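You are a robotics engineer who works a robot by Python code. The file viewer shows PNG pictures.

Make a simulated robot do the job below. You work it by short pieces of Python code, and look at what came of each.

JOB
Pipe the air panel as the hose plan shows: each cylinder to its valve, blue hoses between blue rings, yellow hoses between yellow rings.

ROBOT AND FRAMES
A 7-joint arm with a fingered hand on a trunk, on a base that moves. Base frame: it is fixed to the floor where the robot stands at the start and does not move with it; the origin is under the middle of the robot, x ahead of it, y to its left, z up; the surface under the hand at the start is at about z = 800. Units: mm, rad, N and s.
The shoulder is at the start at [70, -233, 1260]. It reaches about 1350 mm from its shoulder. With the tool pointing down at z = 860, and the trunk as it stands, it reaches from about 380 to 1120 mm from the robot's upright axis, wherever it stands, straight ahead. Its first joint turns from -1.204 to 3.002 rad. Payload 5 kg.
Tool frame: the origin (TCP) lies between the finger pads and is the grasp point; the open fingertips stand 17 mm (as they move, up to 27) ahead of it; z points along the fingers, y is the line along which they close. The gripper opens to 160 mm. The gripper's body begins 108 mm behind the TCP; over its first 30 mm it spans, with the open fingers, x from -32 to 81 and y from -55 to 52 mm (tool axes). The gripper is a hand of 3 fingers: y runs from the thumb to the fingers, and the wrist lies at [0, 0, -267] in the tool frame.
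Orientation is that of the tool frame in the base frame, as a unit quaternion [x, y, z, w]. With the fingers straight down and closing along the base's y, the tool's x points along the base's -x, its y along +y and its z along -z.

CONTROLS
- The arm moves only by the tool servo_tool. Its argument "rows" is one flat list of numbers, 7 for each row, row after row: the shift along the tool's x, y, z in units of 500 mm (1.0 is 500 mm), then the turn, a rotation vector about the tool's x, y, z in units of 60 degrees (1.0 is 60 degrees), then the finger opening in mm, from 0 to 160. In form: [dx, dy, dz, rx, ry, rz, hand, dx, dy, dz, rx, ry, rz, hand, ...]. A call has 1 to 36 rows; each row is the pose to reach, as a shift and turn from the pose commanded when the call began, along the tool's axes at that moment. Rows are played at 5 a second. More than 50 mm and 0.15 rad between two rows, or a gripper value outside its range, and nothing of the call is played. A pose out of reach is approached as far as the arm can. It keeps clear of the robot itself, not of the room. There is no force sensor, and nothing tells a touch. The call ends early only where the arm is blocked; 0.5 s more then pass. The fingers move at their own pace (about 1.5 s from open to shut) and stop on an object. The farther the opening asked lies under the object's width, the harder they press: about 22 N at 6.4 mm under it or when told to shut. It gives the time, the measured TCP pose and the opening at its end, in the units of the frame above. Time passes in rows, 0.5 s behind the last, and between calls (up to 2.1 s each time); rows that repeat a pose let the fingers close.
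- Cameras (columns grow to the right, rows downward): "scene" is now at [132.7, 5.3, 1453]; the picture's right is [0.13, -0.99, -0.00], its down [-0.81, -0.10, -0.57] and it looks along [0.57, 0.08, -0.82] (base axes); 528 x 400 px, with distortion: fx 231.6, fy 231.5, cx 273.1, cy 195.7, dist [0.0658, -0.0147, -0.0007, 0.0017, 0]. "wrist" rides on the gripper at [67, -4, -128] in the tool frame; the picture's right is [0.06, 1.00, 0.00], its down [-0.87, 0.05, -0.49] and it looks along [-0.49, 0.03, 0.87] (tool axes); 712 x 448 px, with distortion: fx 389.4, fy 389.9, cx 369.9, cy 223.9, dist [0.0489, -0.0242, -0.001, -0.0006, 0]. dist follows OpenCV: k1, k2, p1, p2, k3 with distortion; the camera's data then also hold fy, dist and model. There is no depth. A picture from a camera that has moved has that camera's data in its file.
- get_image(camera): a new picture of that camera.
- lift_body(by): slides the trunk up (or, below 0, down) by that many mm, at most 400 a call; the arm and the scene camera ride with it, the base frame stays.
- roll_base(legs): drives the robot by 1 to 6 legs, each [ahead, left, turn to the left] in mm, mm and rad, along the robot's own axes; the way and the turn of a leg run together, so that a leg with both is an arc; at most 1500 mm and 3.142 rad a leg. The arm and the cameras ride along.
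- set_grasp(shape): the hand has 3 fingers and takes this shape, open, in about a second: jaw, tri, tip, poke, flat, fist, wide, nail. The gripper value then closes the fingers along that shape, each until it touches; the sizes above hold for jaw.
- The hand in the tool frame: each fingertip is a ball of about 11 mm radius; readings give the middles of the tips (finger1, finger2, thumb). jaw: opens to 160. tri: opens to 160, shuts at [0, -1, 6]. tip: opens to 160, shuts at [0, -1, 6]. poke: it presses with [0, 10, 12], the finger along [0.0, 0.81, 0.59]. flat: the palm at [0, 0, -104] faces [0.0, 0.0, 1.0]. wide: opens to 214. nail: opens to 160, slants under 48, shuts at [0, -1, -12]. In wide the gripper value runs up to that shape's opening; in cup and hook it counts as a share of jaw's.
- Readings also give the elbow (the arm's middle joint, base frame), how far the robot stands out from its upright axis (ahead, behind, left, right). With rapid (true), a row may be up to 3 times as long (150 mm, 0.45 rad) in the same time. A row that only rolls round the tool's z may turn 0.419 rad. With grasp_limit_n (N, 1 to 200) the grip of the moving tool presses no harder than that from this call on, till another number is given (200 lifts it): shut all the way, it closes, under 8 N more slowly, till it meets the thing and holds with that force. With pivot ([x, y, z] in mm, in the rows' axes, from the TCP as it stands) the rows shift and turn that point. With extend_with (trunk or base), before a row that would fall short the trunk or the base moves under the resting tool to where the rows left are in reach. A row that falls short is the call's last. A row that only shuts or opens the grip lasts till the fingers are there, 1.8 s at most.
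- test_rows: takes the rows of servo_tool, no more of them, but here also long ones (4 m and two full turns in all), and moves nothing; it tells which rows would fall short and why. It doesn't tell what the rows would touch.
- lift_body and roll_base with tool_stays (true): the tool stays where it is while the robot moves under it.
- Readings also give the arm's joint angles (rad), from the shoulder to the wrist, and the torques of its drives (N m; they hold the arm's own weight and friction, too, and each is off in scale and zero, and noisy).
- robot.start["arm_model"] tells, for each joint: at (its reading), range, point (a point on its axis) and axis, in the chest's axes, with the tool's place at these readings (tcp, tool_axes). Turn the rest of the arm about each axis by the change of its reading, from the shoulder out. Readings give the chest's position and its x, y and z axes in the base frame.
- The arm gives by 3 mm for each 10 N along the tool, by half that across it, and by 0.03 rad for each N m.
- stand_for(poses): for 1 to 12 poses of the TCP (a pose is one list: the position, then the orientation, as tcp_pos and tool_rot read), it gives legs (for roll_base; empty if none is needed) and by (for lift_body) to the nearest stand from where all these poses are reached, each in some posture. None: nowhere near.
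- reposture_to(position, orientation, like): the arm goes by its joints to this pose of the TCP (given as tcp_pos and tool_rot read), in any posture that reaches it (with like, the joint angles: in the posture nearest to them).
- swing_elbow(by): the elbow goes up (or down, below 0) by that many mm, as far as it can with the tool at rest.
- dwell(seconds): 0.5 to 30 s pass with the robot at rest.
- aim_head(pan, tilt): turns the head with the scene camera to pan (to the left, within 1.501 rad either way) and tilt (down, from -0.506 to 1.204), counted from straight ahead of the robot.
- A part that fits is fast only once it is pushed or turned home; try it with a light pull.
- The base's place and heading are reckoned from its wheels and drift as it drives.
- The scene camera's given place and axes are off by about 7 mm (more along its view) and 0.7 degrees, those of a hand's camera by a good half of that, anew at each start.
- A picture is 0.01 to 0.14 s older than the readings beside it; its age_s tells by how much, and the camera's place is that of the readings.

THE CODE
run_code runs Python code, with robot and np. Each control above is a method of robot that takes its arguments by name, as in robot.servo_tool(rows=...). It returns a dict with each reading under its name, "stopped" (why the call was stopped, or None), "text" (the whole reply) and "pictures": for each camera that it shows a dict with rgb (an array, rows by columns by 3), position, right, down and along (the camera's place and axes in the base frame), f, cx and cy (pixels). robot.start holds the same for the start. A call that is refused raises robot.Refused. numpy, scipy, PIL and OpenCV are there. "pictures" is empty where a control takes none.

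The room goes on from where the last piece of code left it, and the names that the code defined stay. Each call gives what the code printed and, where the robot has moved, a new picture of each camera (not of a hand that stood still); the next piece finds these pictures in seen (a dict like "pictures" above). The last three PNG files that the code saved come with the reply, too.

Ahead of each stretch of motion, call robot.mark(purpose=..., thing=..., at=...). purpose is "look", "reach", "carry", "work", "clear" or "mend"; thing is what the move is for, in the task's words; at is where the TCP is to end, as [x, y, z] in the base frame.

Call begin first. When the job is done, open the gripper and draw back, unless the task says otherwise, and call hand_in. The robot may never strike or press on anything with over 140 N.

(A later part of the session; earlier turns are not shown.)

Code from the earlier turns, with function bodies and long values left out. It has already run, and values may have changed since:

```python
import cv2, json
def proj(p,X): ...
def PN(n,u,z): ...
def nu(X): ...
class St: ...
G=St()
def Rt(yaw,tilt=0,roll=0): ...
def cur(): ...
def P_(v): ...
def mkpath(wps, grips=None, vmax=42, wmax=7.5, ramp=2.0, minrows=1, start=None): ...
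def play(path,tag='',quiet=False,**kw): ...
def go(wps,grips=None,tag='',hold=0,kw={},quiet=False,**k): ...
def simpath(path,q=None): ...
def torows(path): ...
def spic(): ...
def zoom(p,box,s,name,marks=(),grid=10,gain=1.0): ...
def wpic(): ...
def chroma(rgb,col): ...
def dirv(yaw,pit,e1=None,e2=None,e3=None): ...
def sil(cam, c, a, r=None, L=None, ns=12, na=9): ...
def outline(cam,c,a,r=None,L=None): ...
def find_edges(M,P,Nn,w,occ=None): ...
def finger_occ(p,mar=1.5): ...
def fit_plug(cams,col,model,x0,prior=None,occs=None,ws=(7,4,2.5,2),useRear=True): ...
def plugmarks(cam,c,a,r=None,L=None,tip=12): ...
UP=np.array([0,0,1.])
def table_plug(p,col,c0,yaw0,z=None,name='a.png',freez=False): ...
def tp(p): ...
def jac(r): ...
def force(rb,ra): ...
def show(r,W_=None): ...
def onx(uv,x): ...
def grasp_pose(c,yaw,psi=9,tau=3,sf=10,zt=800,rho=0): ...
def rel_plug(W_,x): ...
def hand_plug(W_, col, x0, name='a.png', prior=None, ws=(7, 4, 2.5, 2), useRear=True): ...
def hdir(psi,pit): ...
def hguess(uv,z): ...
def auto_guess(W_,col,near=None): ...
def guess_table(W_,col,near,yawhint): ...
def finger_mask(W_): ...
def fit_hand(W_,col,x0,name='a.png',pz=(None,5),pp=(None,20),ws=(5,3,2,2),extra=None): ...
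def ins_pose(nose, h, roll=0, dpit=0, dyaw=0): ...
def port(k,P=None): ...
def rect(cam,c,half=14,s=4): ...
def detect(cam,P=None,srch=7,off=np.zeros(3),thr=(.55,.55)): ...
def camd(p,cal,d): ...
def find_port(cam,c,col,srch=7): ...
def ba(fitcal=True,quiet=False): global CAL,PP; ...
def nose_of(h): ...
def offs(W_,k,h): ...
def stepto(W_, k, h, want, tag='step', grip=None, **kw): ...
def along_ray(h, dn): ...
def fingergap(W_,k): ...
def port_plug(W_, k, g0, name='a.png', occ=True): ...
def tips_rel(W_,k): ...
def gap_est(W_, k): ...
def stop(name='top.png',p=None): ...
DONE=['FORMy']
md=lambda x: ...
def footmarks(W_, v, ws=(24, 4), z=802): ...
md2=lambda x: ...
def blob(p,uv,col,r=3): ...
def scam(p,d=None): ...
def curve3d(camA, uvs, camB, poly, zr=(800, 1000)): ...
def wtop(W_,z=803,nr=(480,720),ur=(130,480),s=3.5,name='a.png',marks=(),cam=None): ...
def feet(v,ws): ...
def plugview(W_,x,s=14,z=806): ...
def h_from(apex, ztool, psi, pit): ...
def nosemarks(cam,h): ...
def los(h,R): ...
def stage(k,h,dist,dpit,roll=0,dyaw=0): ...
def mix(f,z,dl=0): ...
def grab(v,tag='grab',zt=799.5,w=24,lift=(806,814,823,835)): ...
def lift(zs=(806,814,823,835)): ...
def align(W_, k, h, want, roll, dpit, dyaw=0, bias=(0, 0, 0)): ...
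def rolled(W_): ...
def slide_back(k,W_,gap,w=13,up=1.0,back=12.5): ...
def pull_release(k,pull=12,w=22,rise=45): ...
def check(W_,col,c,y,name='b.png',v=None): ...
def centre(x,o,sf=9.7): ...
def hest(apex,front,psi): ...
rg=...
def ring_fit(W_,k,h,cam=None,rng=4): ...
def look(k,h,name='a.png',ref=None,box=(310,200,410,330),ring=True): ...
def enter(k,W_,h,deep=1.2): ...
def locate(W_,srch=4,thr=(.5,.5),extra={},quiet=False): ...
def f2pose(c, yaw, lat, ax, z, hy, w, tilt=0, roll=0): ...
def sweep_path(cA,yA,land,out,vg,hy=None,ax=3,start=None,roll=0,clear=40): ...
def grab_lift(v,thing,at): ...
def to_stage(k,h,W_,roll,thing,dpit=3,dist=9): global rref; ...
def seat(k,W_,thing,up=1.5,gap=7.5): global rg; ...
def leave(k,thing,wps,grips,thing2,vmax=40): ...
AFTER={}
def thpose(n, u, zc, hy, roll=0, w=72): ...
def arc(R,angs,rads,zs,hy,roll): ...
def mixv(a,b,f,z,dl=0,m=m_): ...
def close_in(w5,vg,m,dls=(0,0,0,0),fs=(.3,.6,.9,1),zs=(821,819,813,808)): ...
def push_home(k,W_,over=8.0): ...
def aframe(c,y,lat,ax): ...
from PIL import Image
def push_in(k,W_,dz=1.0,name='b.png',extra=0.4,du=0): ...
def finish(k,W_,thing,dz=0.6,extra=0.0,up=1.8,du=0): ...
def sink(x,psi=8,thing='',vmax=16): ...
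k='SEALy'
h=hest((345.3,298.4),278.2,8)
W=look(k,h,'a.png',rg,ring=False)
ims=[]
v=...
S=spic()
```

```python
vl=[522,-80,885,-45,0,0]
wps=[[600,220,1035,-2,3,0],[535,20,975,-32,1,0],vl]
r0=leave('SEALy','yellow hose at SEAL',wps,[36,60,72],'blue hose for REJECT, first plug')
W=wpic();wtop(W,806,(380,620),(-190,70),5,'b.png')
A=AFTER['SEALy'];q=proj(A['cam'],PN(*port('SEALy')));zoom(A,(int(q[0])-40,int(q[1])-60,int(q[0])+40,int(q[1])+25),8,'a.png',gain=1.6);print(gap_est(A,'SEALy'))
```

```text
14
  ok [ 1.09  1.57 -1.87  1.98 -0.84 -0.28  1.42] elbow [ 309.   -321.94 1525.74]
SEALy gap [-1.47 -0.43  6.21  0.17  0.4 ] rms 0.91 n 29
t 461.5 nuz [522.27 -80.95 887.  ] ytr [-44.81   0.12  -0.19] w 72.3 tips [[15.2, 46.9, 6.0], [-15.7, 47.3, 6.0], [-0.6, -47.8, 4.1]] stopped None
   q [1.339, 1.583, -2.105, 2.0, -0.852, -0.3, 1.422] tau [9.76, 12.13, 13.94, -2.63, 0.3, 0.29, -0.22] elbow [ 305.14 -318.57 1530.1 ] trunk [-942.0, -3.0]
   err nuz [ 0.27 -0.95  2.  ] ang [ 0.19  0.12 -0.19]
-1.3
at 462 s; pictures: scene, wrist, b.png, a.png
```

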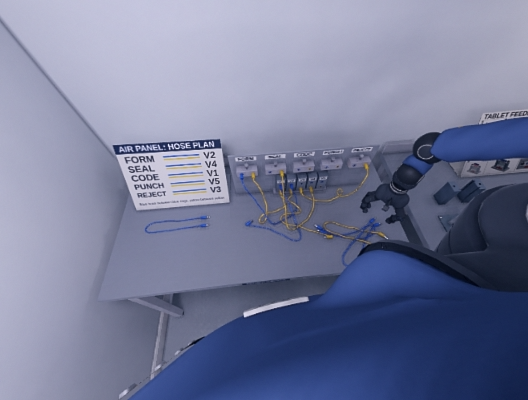

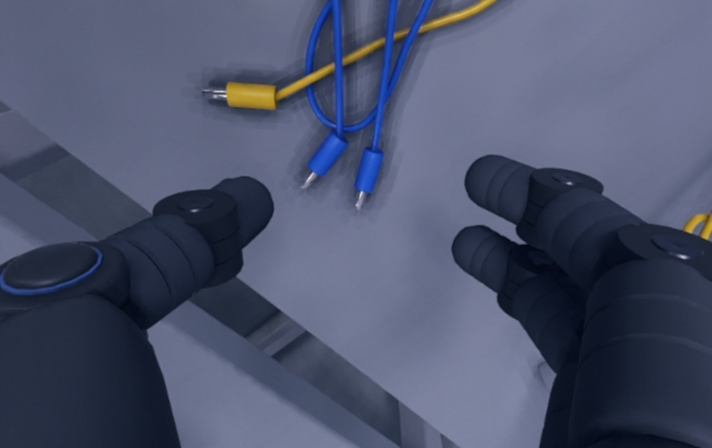

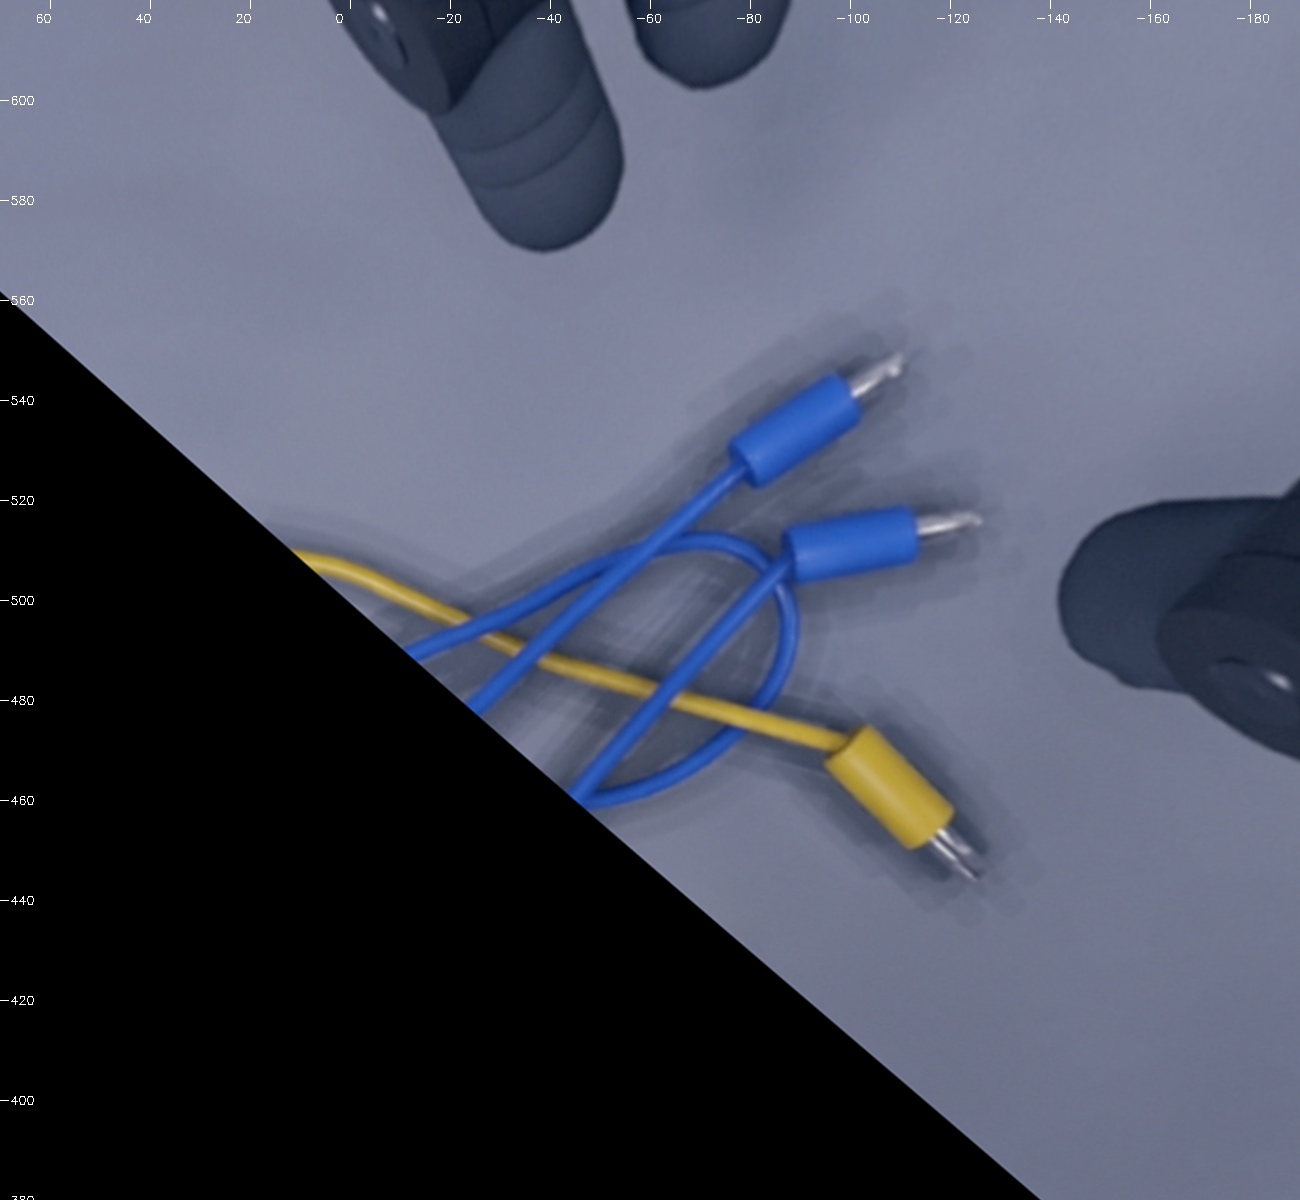

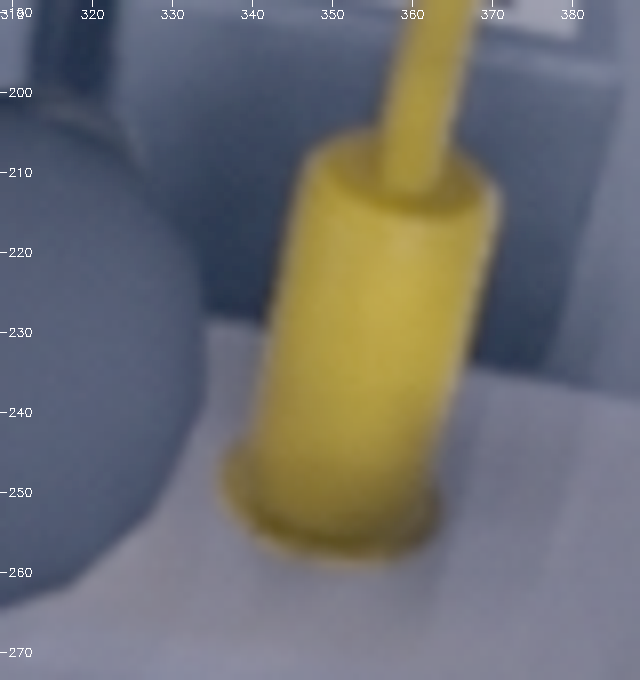

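```python
xa=table_plug(W,'b',(534,-89),-57,name=None);xb=table_plug(W,'b',(511,-100),-80,name=None)
c=xa[:2];y=xa[2]
pts=[(-14.5,7,838),(-14,6,815.5),(-6,0,814),(10,-5,814),(34,-11,814)]
wl=[thpose(*aframe(c,y,l,a),z,-20,5) for l,a,z in pts]
wl[0][3]=-25
p=mkpath(wl[:2],[72,72],vmax=18,ramp=1.2,wmax=6);p2=mkpath(wl[2:],[72]*3,vmax=11,ramp=1,start=wl[1])
simpath(np.vstack([p,p2]));print(len(p),len(p2))
def tipmarks(v,w=72):
    R=Rt(*v[3:6]);return [[nu(P_(v)+R@T+r_*dirv(t,0)) for t in np.linspace(0,360,25)] for T,r_ in(([15,w/2+10.5,6],10.2),([-15,w/2+10.5,6],10.2),([0,-w/2-12,4],11.2))]
wtop(W,806,(420,640),(-170,70),5,'b.png',sum([tipmarks(v) for v in wl[1:]],[]));
```

```text
plug [533.73 -88.59 -56.74 805.82  -0.05] rms 0.46 n 37
plug [511.12 -99.63 -79.27 805.93  -0.01] rms 0.35 n 35
  ok [ 0.94  1.42 -1.77  1.86 -0.71 -0.25  0.99] elbow [ 369.98 -290.85 1473.67]
6 6
at 462 s; pictures: b.png
```

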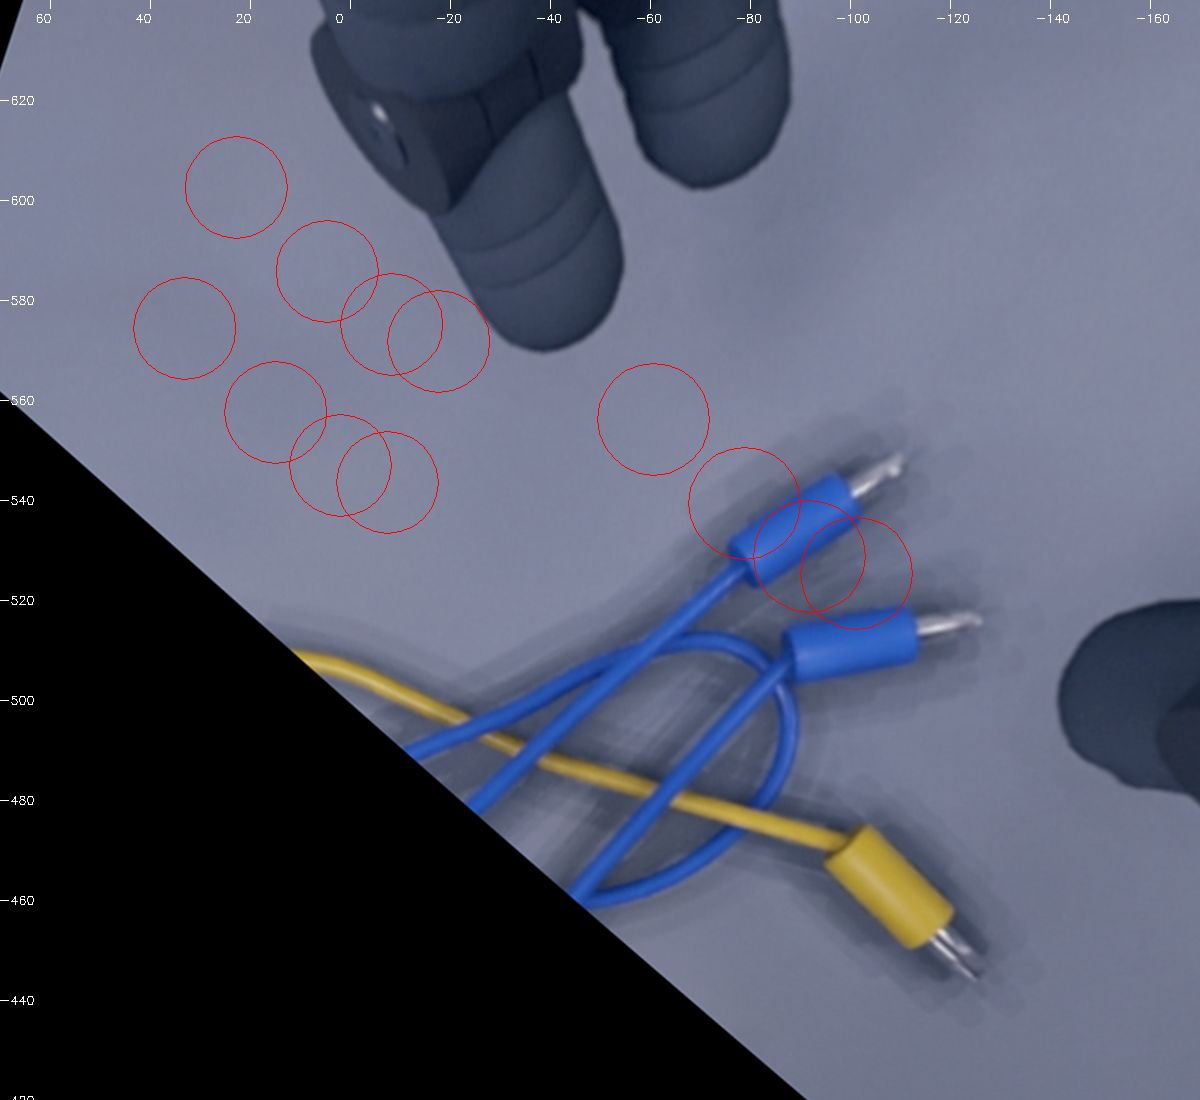

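```python
robot.mark(purpose='reach',thing='blue hose for REJECT, first plug: slide it clear',at=list(P_(wl[-1])))
play(np.vstack([p,p2]),'slide plug clear')
W=wpic();wtop(W,806,(420,640),(-170,70),5,'b.png');
```

```text
t 464.2 nuz [575.2  -16.45 824.3 ] ytr [-19.74   0.02   4.75] w 72.2 tips [[15.2, 46.9, 6.0], [-15.7, 47.3, 6.0], [-0.6, -47.8, 4.1]] stopped None
   q [1.241, 1.412, -2.105, 1.883, -0.672, -0.25, 1.019] tau [17.53, 15.86, 13.01, -2.75, 0.71, 0.27, -0.47] elbow [ 384.97 -281.13 1496.7 ] trunk [-942.0, -3.0]
   err nuz [ 2.84 -0.31  2.13] ang [ 0.26  0.02 -0.25]
at 464 s; pictures: scene, wrist, b.png
```

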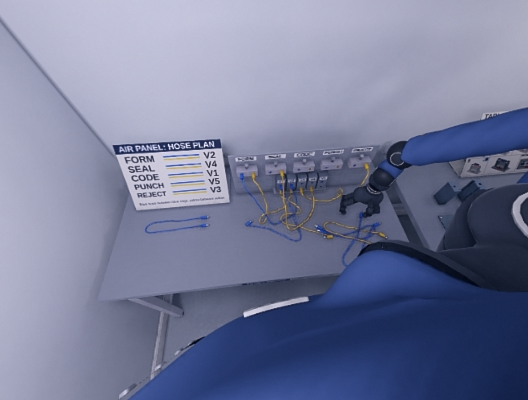

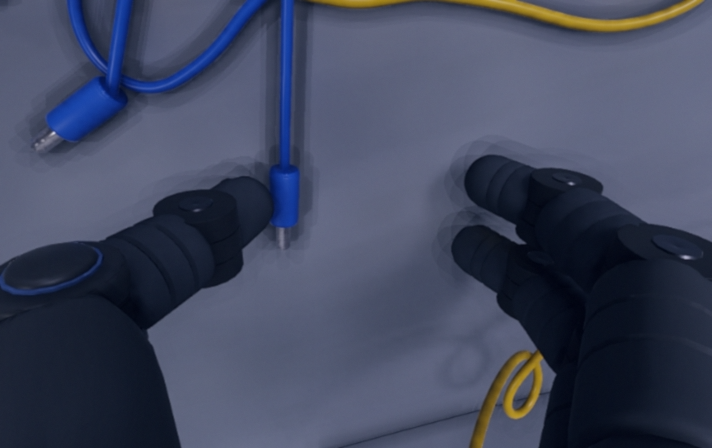

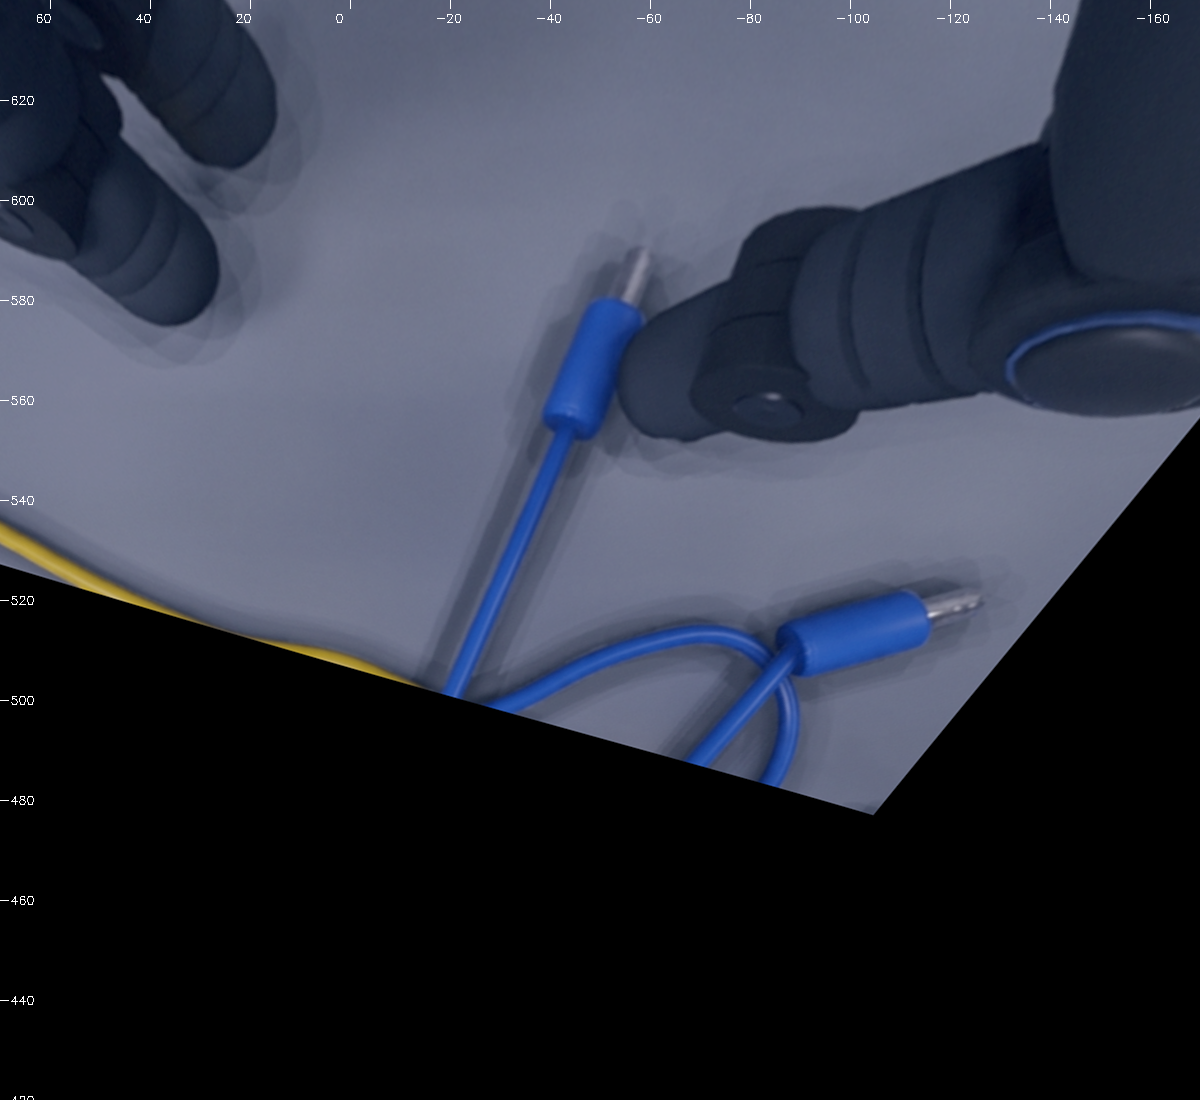

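```python
x=table_plug(W,'b',(566,-49),-22,name=None)
vg=grasp_pose(x[:2],x[2],7,2,8.5);off=cur()[:3]-tp(W)[:3];vg[:2]+=off[:2]*.4
m=nu(np.cross(UP,dirv(x[2],0)))
p=close_in(cur(),vg,m,fs=(.45,.85,1,1),zs=(823,821,815,809));print(p.round(1))
robot.mark(purpose='reach',thing='blue hose for REJECT, first plug',at=list(P_(vg)))
play(p,'close in',True)
W=wpic();x2,o=check(W,'b',x[:2],x[2],name=None);print(centre(x2,o,10.3)-cur())
```

```text
plug [565.98 -48.33 -23.22 805.65  -0.22] rms 0.46 n 30
[[564.7 -29.2 823.  -18.3   0.9   2.6  60. ]
 [557.9 -40.7 821.  -16.8   1.7   0.5  48. ]
 [555.4 -45.1 815.  -16.2   2.   -0.2  36. ]
 [555.4 -45.1 809.  -16.2   2.   -0.2  24. ]
 [555.4 -45.1 805.  -16.2   2.   -0.2  24. ]]
plug [563.37 -50.07 -23.33 804.6   -1.62] rms 1.02 n 37
s,lat,z of f1,f2,thumb [[36.8, 23.7, 18.1], [7.9, 27.4, 18.3], [16.4, -24.2, 20.1]] hand [557.9 -44.7 807.1 -15.8   1.8  -0.5]
[-2.89 -0.59  0.    0.    0.    0.  ]
at 466 s; pictures: scene, wrist
```

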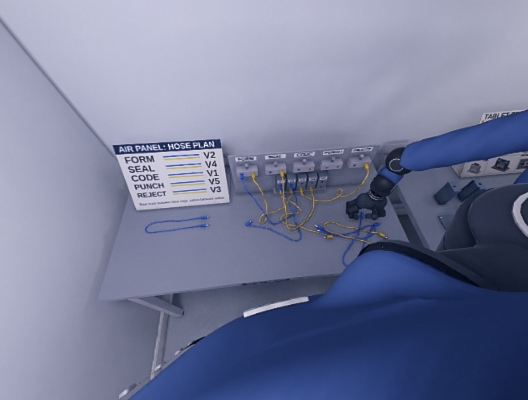

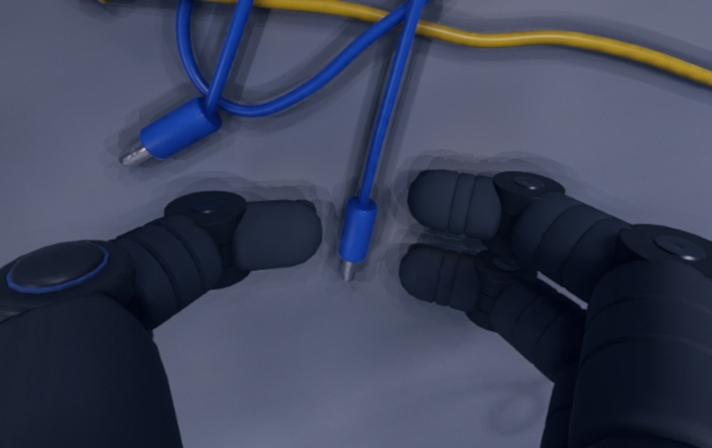

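```python
def grab_lift(v,thing,at):
    dz=np.clip(nu(G.p)[2]-cur()[2]-.2,-2,3);print('dz',round(dz,1))
    grab(v,zt=799.5-dz);W_=wpic();za=zoom(W_,(310,180,420,320),6,None,gain=1.5)
    robot.mark(purpose='carry',thing=thing,at=list(at))
    r=lift();W_=wpic();zb=zoom(W_,(310,180,420,320),6,None,gain=1.5);Image.fromarray(np.hstack([za,zb])).save('a.png');print(r['gripper_width'],r['fingertips']);return W_
W=grab_lift(centre(x2,o,10.3),'blue hose for REJECT',PN(*port('V3b')))
S=spic();wtop(S,805,(300,760),(-230,300),2.4,'top.png',cam=scam(S));
```

```text
dz 1.4
closed 1.7 [[15.3, 7.1, -11.7], [-14.8, 11.2, -11.5], [-0.1, -15.7, -13.7]] [556.47 -46.27 802.  ]
1.1 [[15.3, 7.1, -11.7], [-14.7, 10.0, -10.4], [0.0, -15.1, -13.4]]
at 470 s; pictures: scene, wrist, a.png, top.png
```

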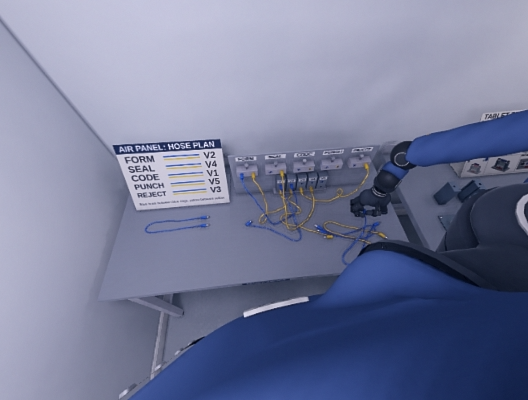

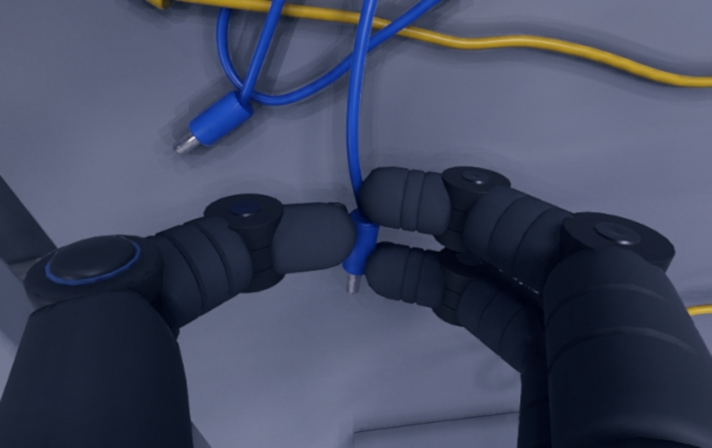

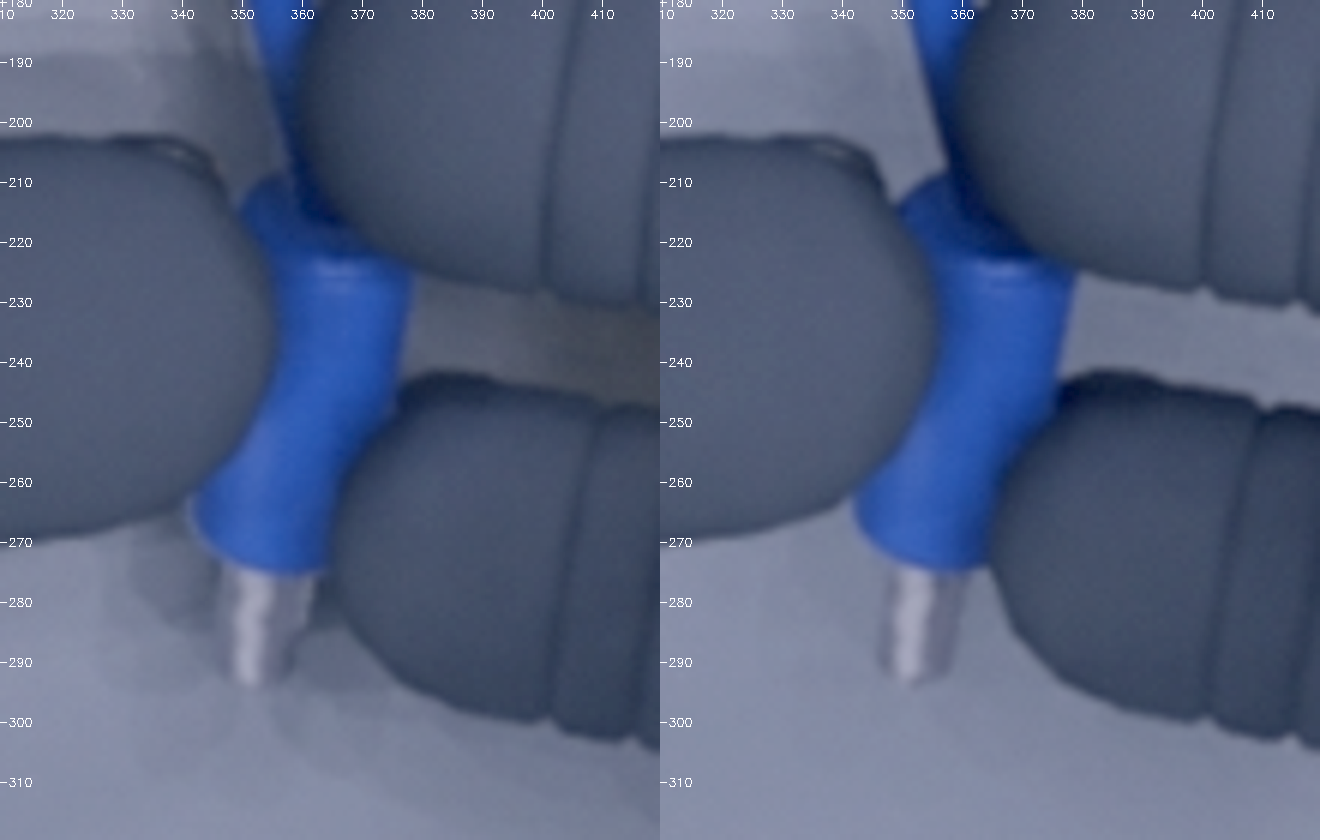

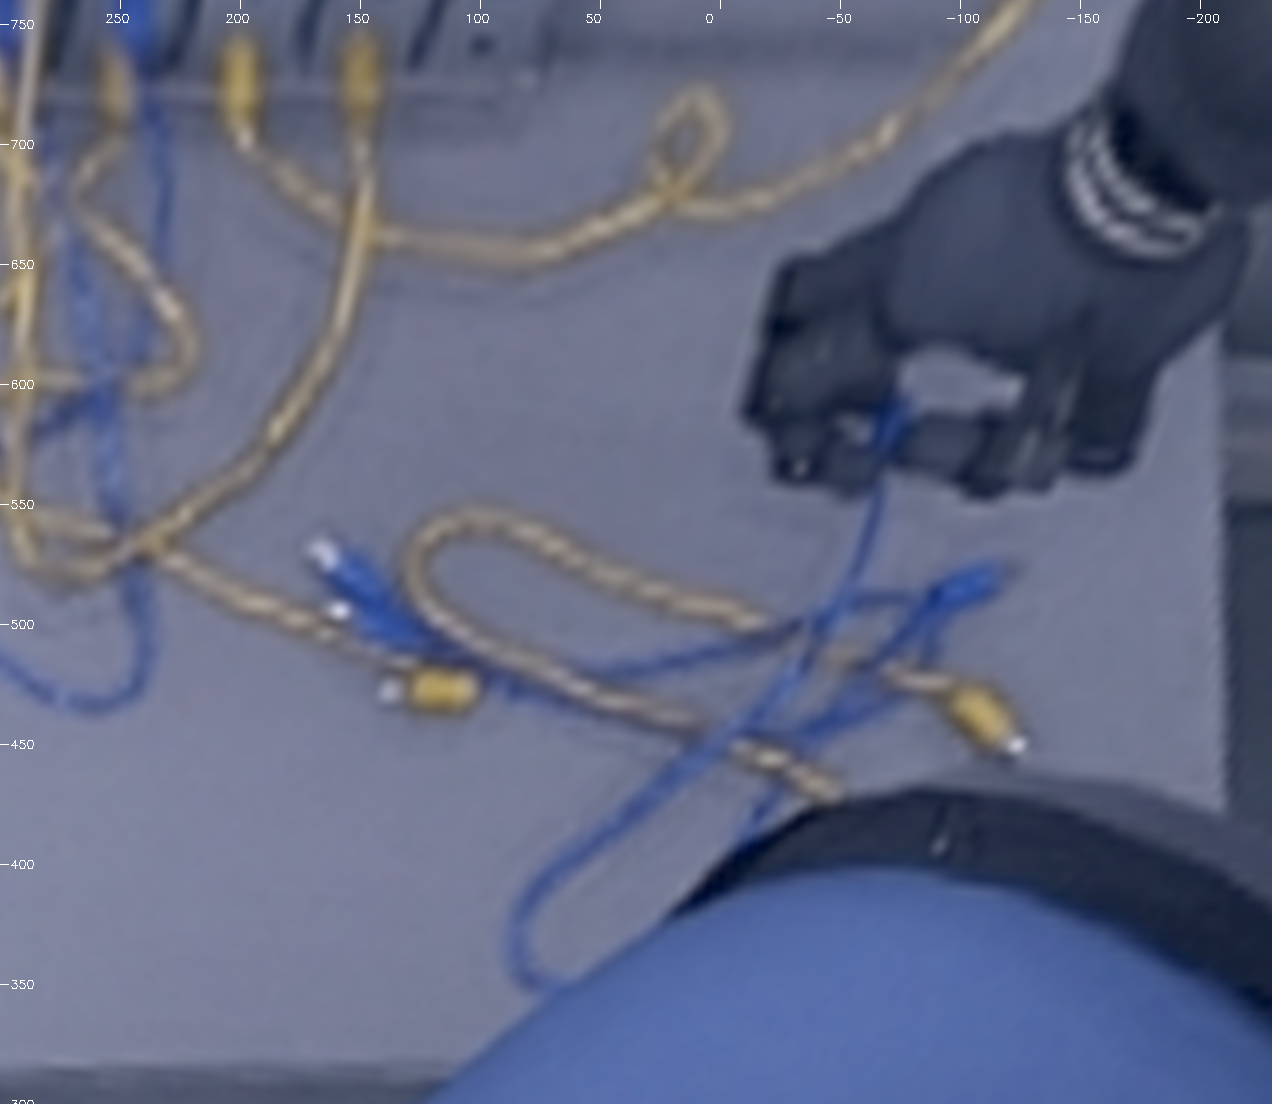

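```python
h=hest((352.2,294),275,2.5);k='V3b';vs=stage(k,h,50,3,roll=14);print(h,vs)
wps=[[555,-20,905,-12,3,2],[585,100,965,-3,6,9],list(vs+[-10,-8,22,0,0,0]),list(vs)]
def carry(wps,k,thing,vmax=38):
    global W
    p=mkpath(wps,[0]*len(wps),vmax=vmax);simpath(p);t=robot.test_rows(rows=torows(p))['text'];print(len(p),t[:200])
    if t.startswith('every'):
        robot.mark(purpose='carry',thing=thing,at=list(P_(wps[-1])))
        r=play(p,'carry')
        W=look(k,h,'a.png',ring=False)
carry(wps,k,'blue hose for REJECT to V3')
S=spic();wtop(S,805,(300,760),(-230,400),2,'top.png',cam=scam(S));
```

```text
[-6.32 -3.24 -5.59  2.5   4.4 ] [641.49 203.38 914.19   4.12   8.1   13.64]
  ok [ 1.1   1.26 -1.7   2.01 -0.8  -0.32  0.84] elbow [ 446.46 -236.21 1452.26]
12 every row is in reach
fingertips at the last pose, as now bent (base frame): [[659.0, -10.0, 927.0], [689.0, -16.0, 931.0], [668.0, -36.0, 926.0]]
t 472.5 nuz [644.63 203.2  919.  ] ytr [ 4.28  8.24 13.5 ] w 1.1 tips [[15.3, 7.1, -11.7], [-14.0, 10.8, -11.7], [0.0, -15.1, -13.4]] stopped None
   q [1.36, 1.243, -2.014, 2.026, -0.719, -0.309, 0.887] tau [26.15, 9.72, 16.19, -0.86, 1.34, 0.76, -0.24] elbow [ 467.53 -218.39 1493.4 ] trunk [-942.0, -3.0]
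   err nuz [ 3.14 -0.18  4.81] ang [ 0.15  0.14 -0.14]
nose - port [-31.33  -9.98  37.28] plug yaw,pitch 0.2 3.1
  cmd-true [-3.38 -0.27 -3.92] w 1.1 [[15.3, 7.1, -11.7], [-14.0, 10.8, -11.7], [0.0, -15.1, -13.4]] F
at 473 s; pictures: scene, wrist, a.png, top.png
```

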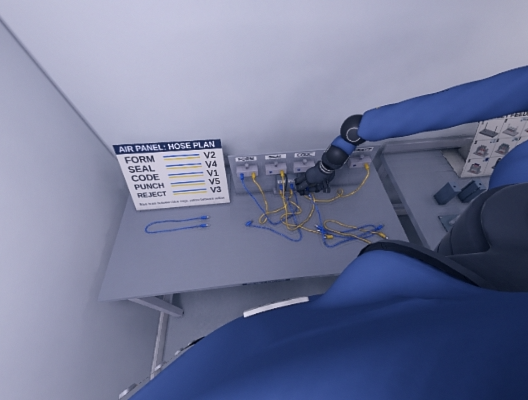

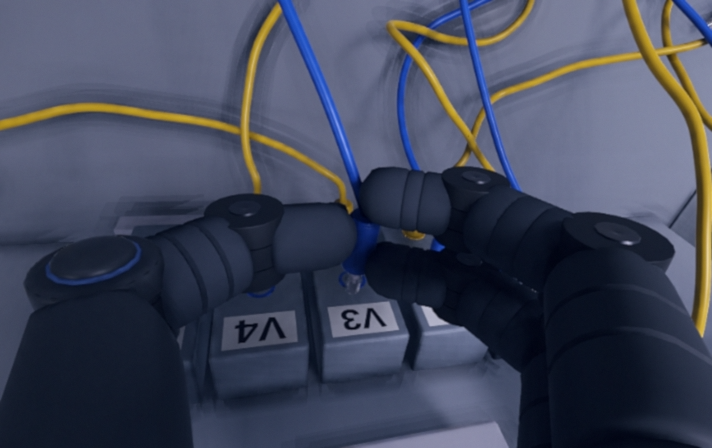

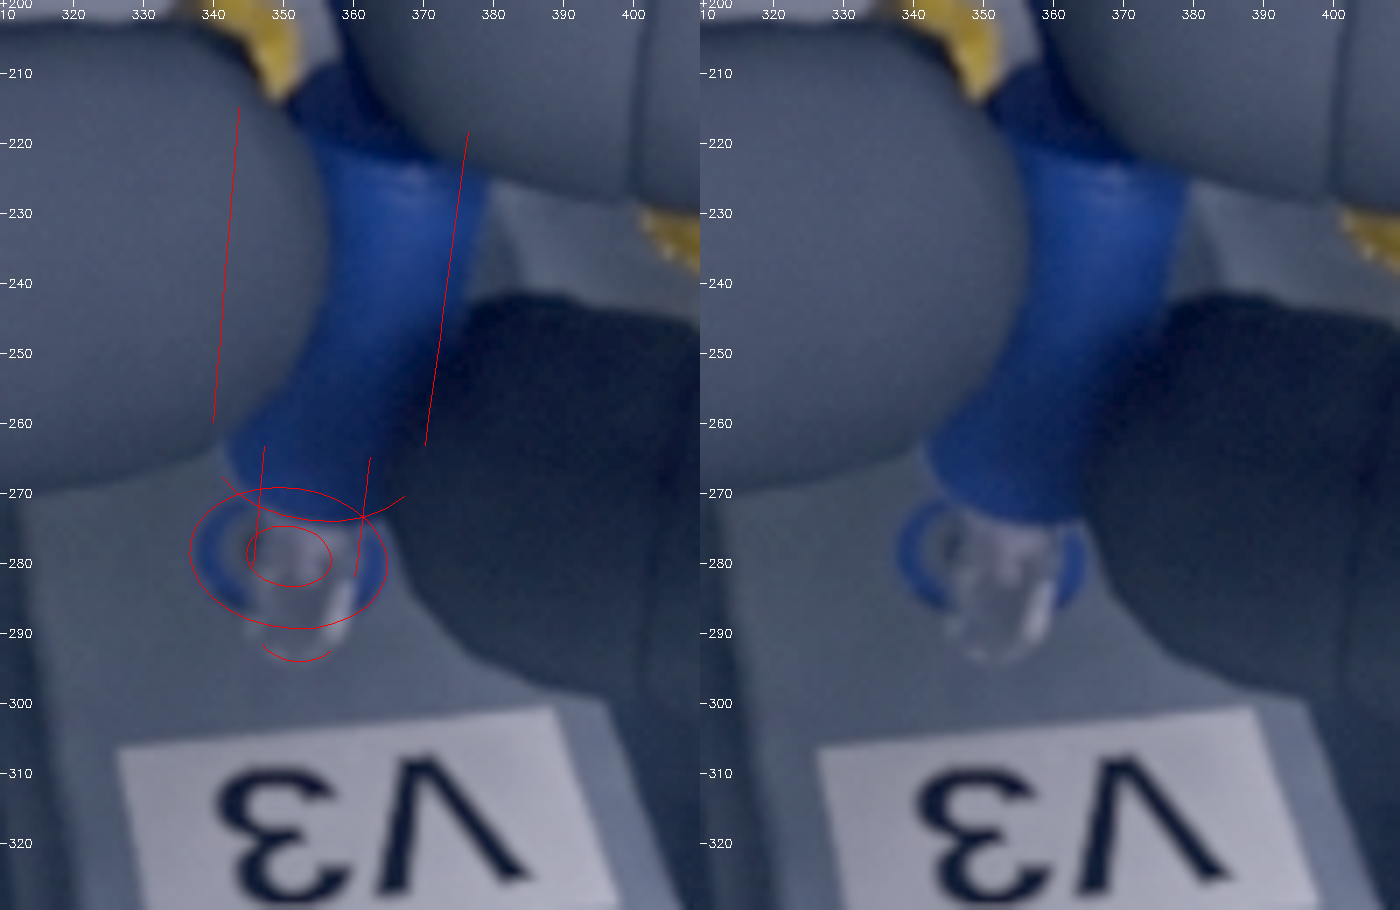

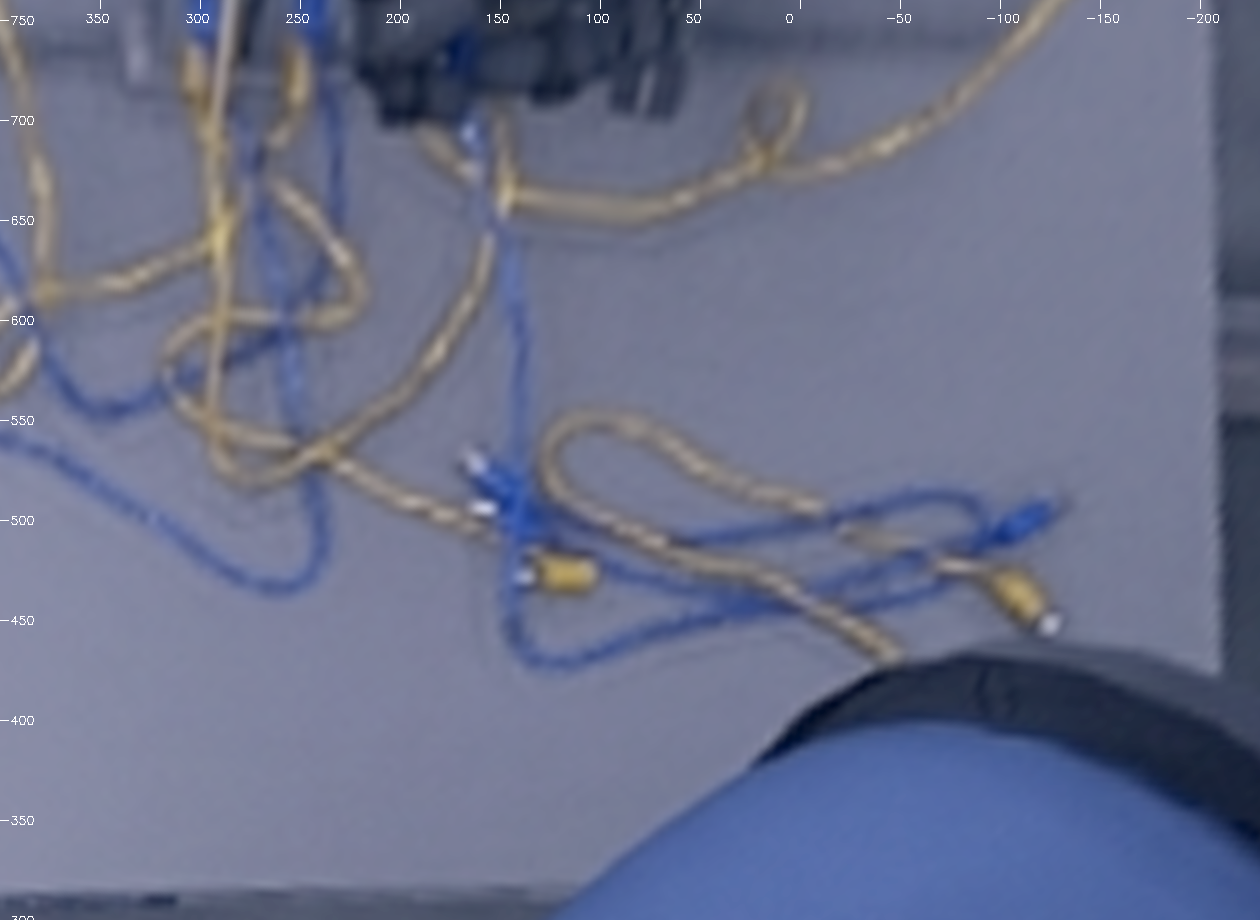

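```python
def resync(W_=None,f=1.0):
    e=G.p-G.cp;G.cp=G.cp+e*f;print('resync',nu(e*f).round(1))
resync()
h=hest((351.8,294.6),274.7,4.5)
W=to_stage(k,h,W,14,'blue hose for REJECT to V3',dpit=3)
```

```text
resync [ 3.1 -0.2  4.8]
locate ['V3b'] [ 0.63 -0.99  0.77 -0.19 -0.32 -0.2 ] rms 0.51
locate ['V3b', 'V4b'] [ 0.69 -1.    0.79 -0.61 -0.2   0.17] rms 0.51
  ring shift [-0.2 -0.2] score 32.9 n 54
nose - port [-7.3  -1.64  3.92] plug yaw,pitch 0.2 3.1
  cmd-true [ 1.2  -0.25  2.59] w 1.0 [[15.3, 7.1, -11.7], [-14.0, 10.8, -11.7], [0.0, -15.1, -13.4]] F
at 475 s; pictures: scene, wrist, a.png
```

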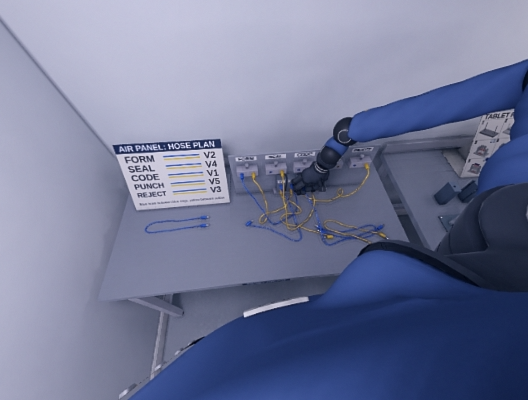

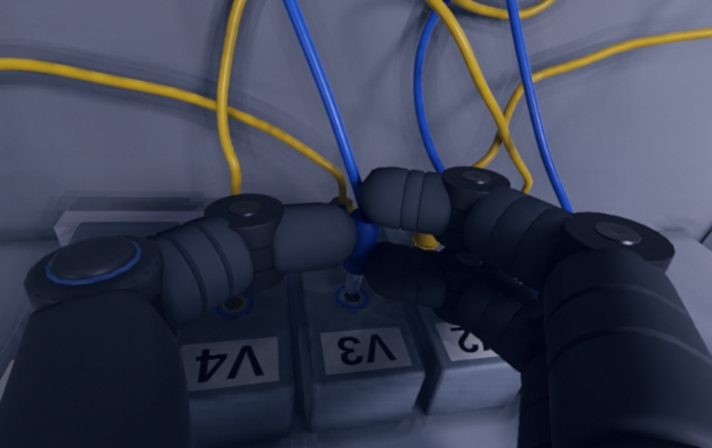

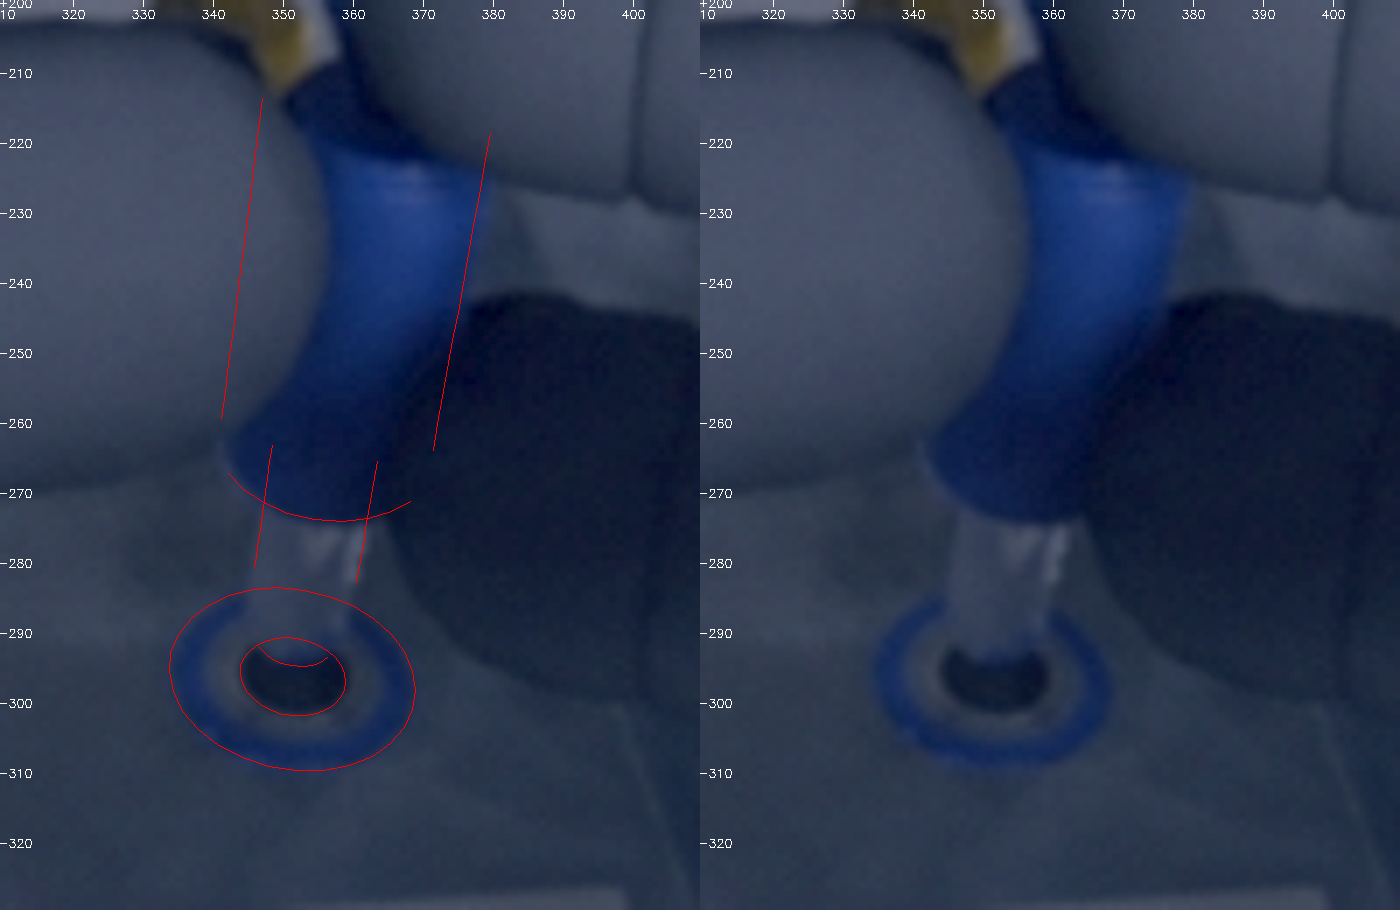

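```python
print(nu(G.p-G.cp))
h=hest((351.5,294.5),274.5,4.7)
W=enter(k,W,h,deep=0.6)
```

```text
[-1.8   0.74 -3.16]
  ring shift [-0.4  0.6] score 28.4 n 38
nose - port [ 2.05  0.32 -0.43] plug yaw,pitch -0.1 3.2
  cmd-true [ 0.57 -0.48  2.62] w 1.0 [[15.3, 7.1, -11.7], [-15.2, 9.4, -11.1], [0.0, -15.1, -13.4]] F [ 0.75 -1.   -2.19]
  tips to face [36.5, 6.5, 18.2]
at 476 s; pictures: scene, wrist, a.png
```

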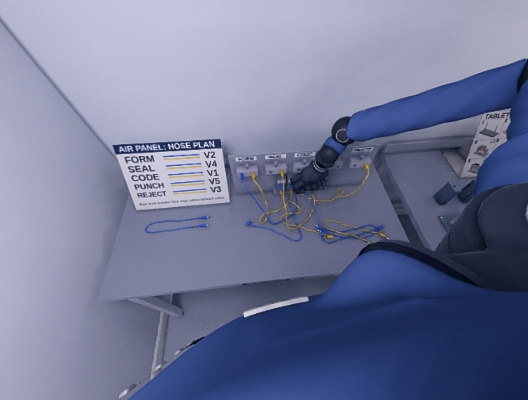

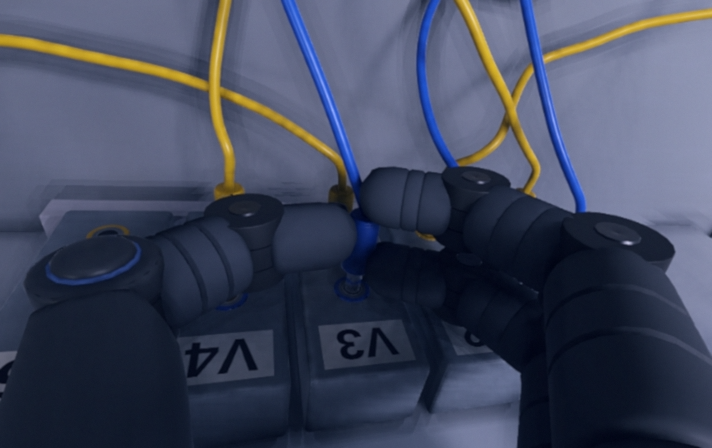

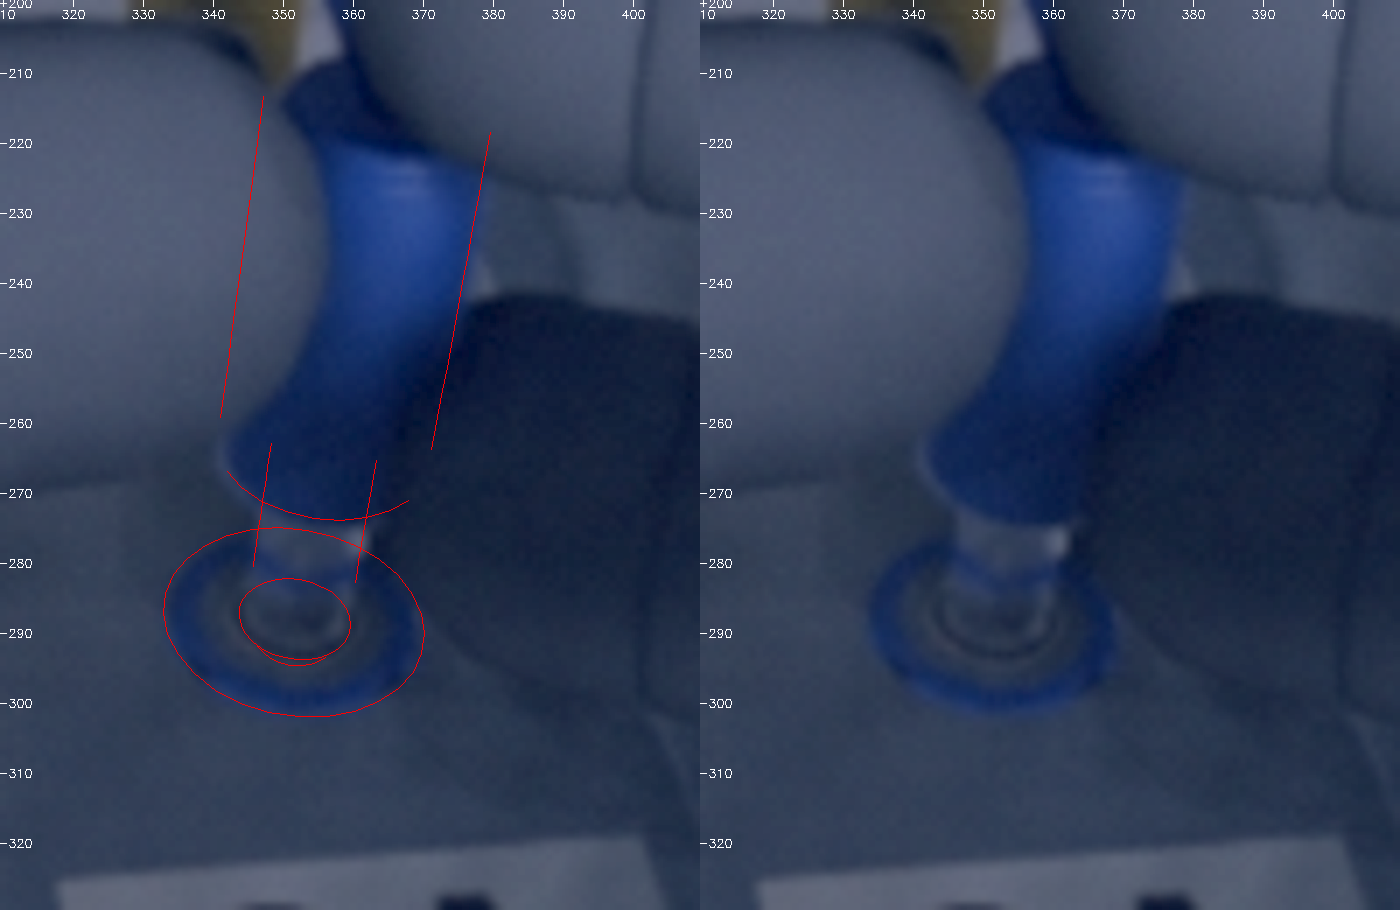

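```python
resync()
W=finish(k,W,'blue hose for REJECT at V3',dz=0.5,extra=0.8,du=0)
```

```text
resync [-2.3  1.1 -2.2]
  tips rel port [[-46.6, 6.1, 3.5], [-16.6, 10.9, 7.2], [-29.3, -14.6, 1.9]]
push in 8.7
locate ['V5y'] [-1.19  0.24 -0.68  0.19  0.37 -0.11] rms 0.47
locate ['V5y'] [-1.19  0.24 -0.68  0.19  0.37 -0.11] rms 0.47
  ring shift [0.6 0.4] score 21.4 n 17
nose - port [8.56 0.55 0.11] plug yaw,pitch -0.1 3.2
  cmd-true [0.51 0.28 0.36] w 1.0 [[15.3, 7.1, -11.7], [-15.2, 9.4, -11.1], [-0.1, -15.3, -13.1]] F [-7.07 -0.52  1.45]
gap -1.5
  tips rel port [[-40.1, 6.2, 4.1], [-10.1, 11.1, 7.8], [-22.6, -14.5, 2.1]]
  tips rel port [[-40.1, 6.2, 4.1], [-10.1, 11.1, 7.8], [-22.6, -14.5, 2.1]]
hole px [353.2 275.3] sleeve front 273
  tips rel port [[-40.1, 6.2, 4.1], [-10.1, 11.1, 7.8], [-22.6, -14.5, 2.1]]
slide -22.1 -0.5 -3.6
locate ['V4b'] [ 0.66 -0.48  1.35 -0.2  -0.36 -0.05] rms 0.55
locate ['V4b'] [ 0.66 -0.48  1.35 -0.2  -0.36 -0.05] rms 0.55
nose - port [-12.97   0.51  -2.04] plug yaw,pitch -0.0 3.3
  cmd-true [-0.05  0.73 -1.1 ] w 12.7 [[14.7, 17.0, -12.0], [-14.6, 17.4, -12.9], [-0.2, -19.8, -13.2]] F [ 0.9  -0.36 -0.32]
V3b gap [ 6.3   0.26 -3.17  0.92 -1.3 ] rms 1.18 n 34
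  tips rel port [[-62.2, 15.7, 4.5], [-33.3, 18.3, 9.1], [-43.6, -18.9, -1.0]]
  tips rel port [[-62.2, 15.7, 4.5], [-33.3, 18.3, 9.1], [-43.6, -18.9, -1.0]]
push 16.2
nose - port [-0.7   0.13 -4.1 ] plug yaw,pitch -0.0 3.0
  cmd-true [3.92 1.   1.32] w 0.1 [[15.2, 5.6, -11.8], [-14.7, 11.3, -11.5], [0.3, -8.8, -13.0]] F [-13.64   0.1    3.47]
-1.4
  tips rel port [[-49.1, 4.3, -0.3], [-20.1, 12.3, 4.4], [-32.9, -8.7, -0.6]]
at 482 s; pictures: scene, wrist, c.png, b.png, a.png
```

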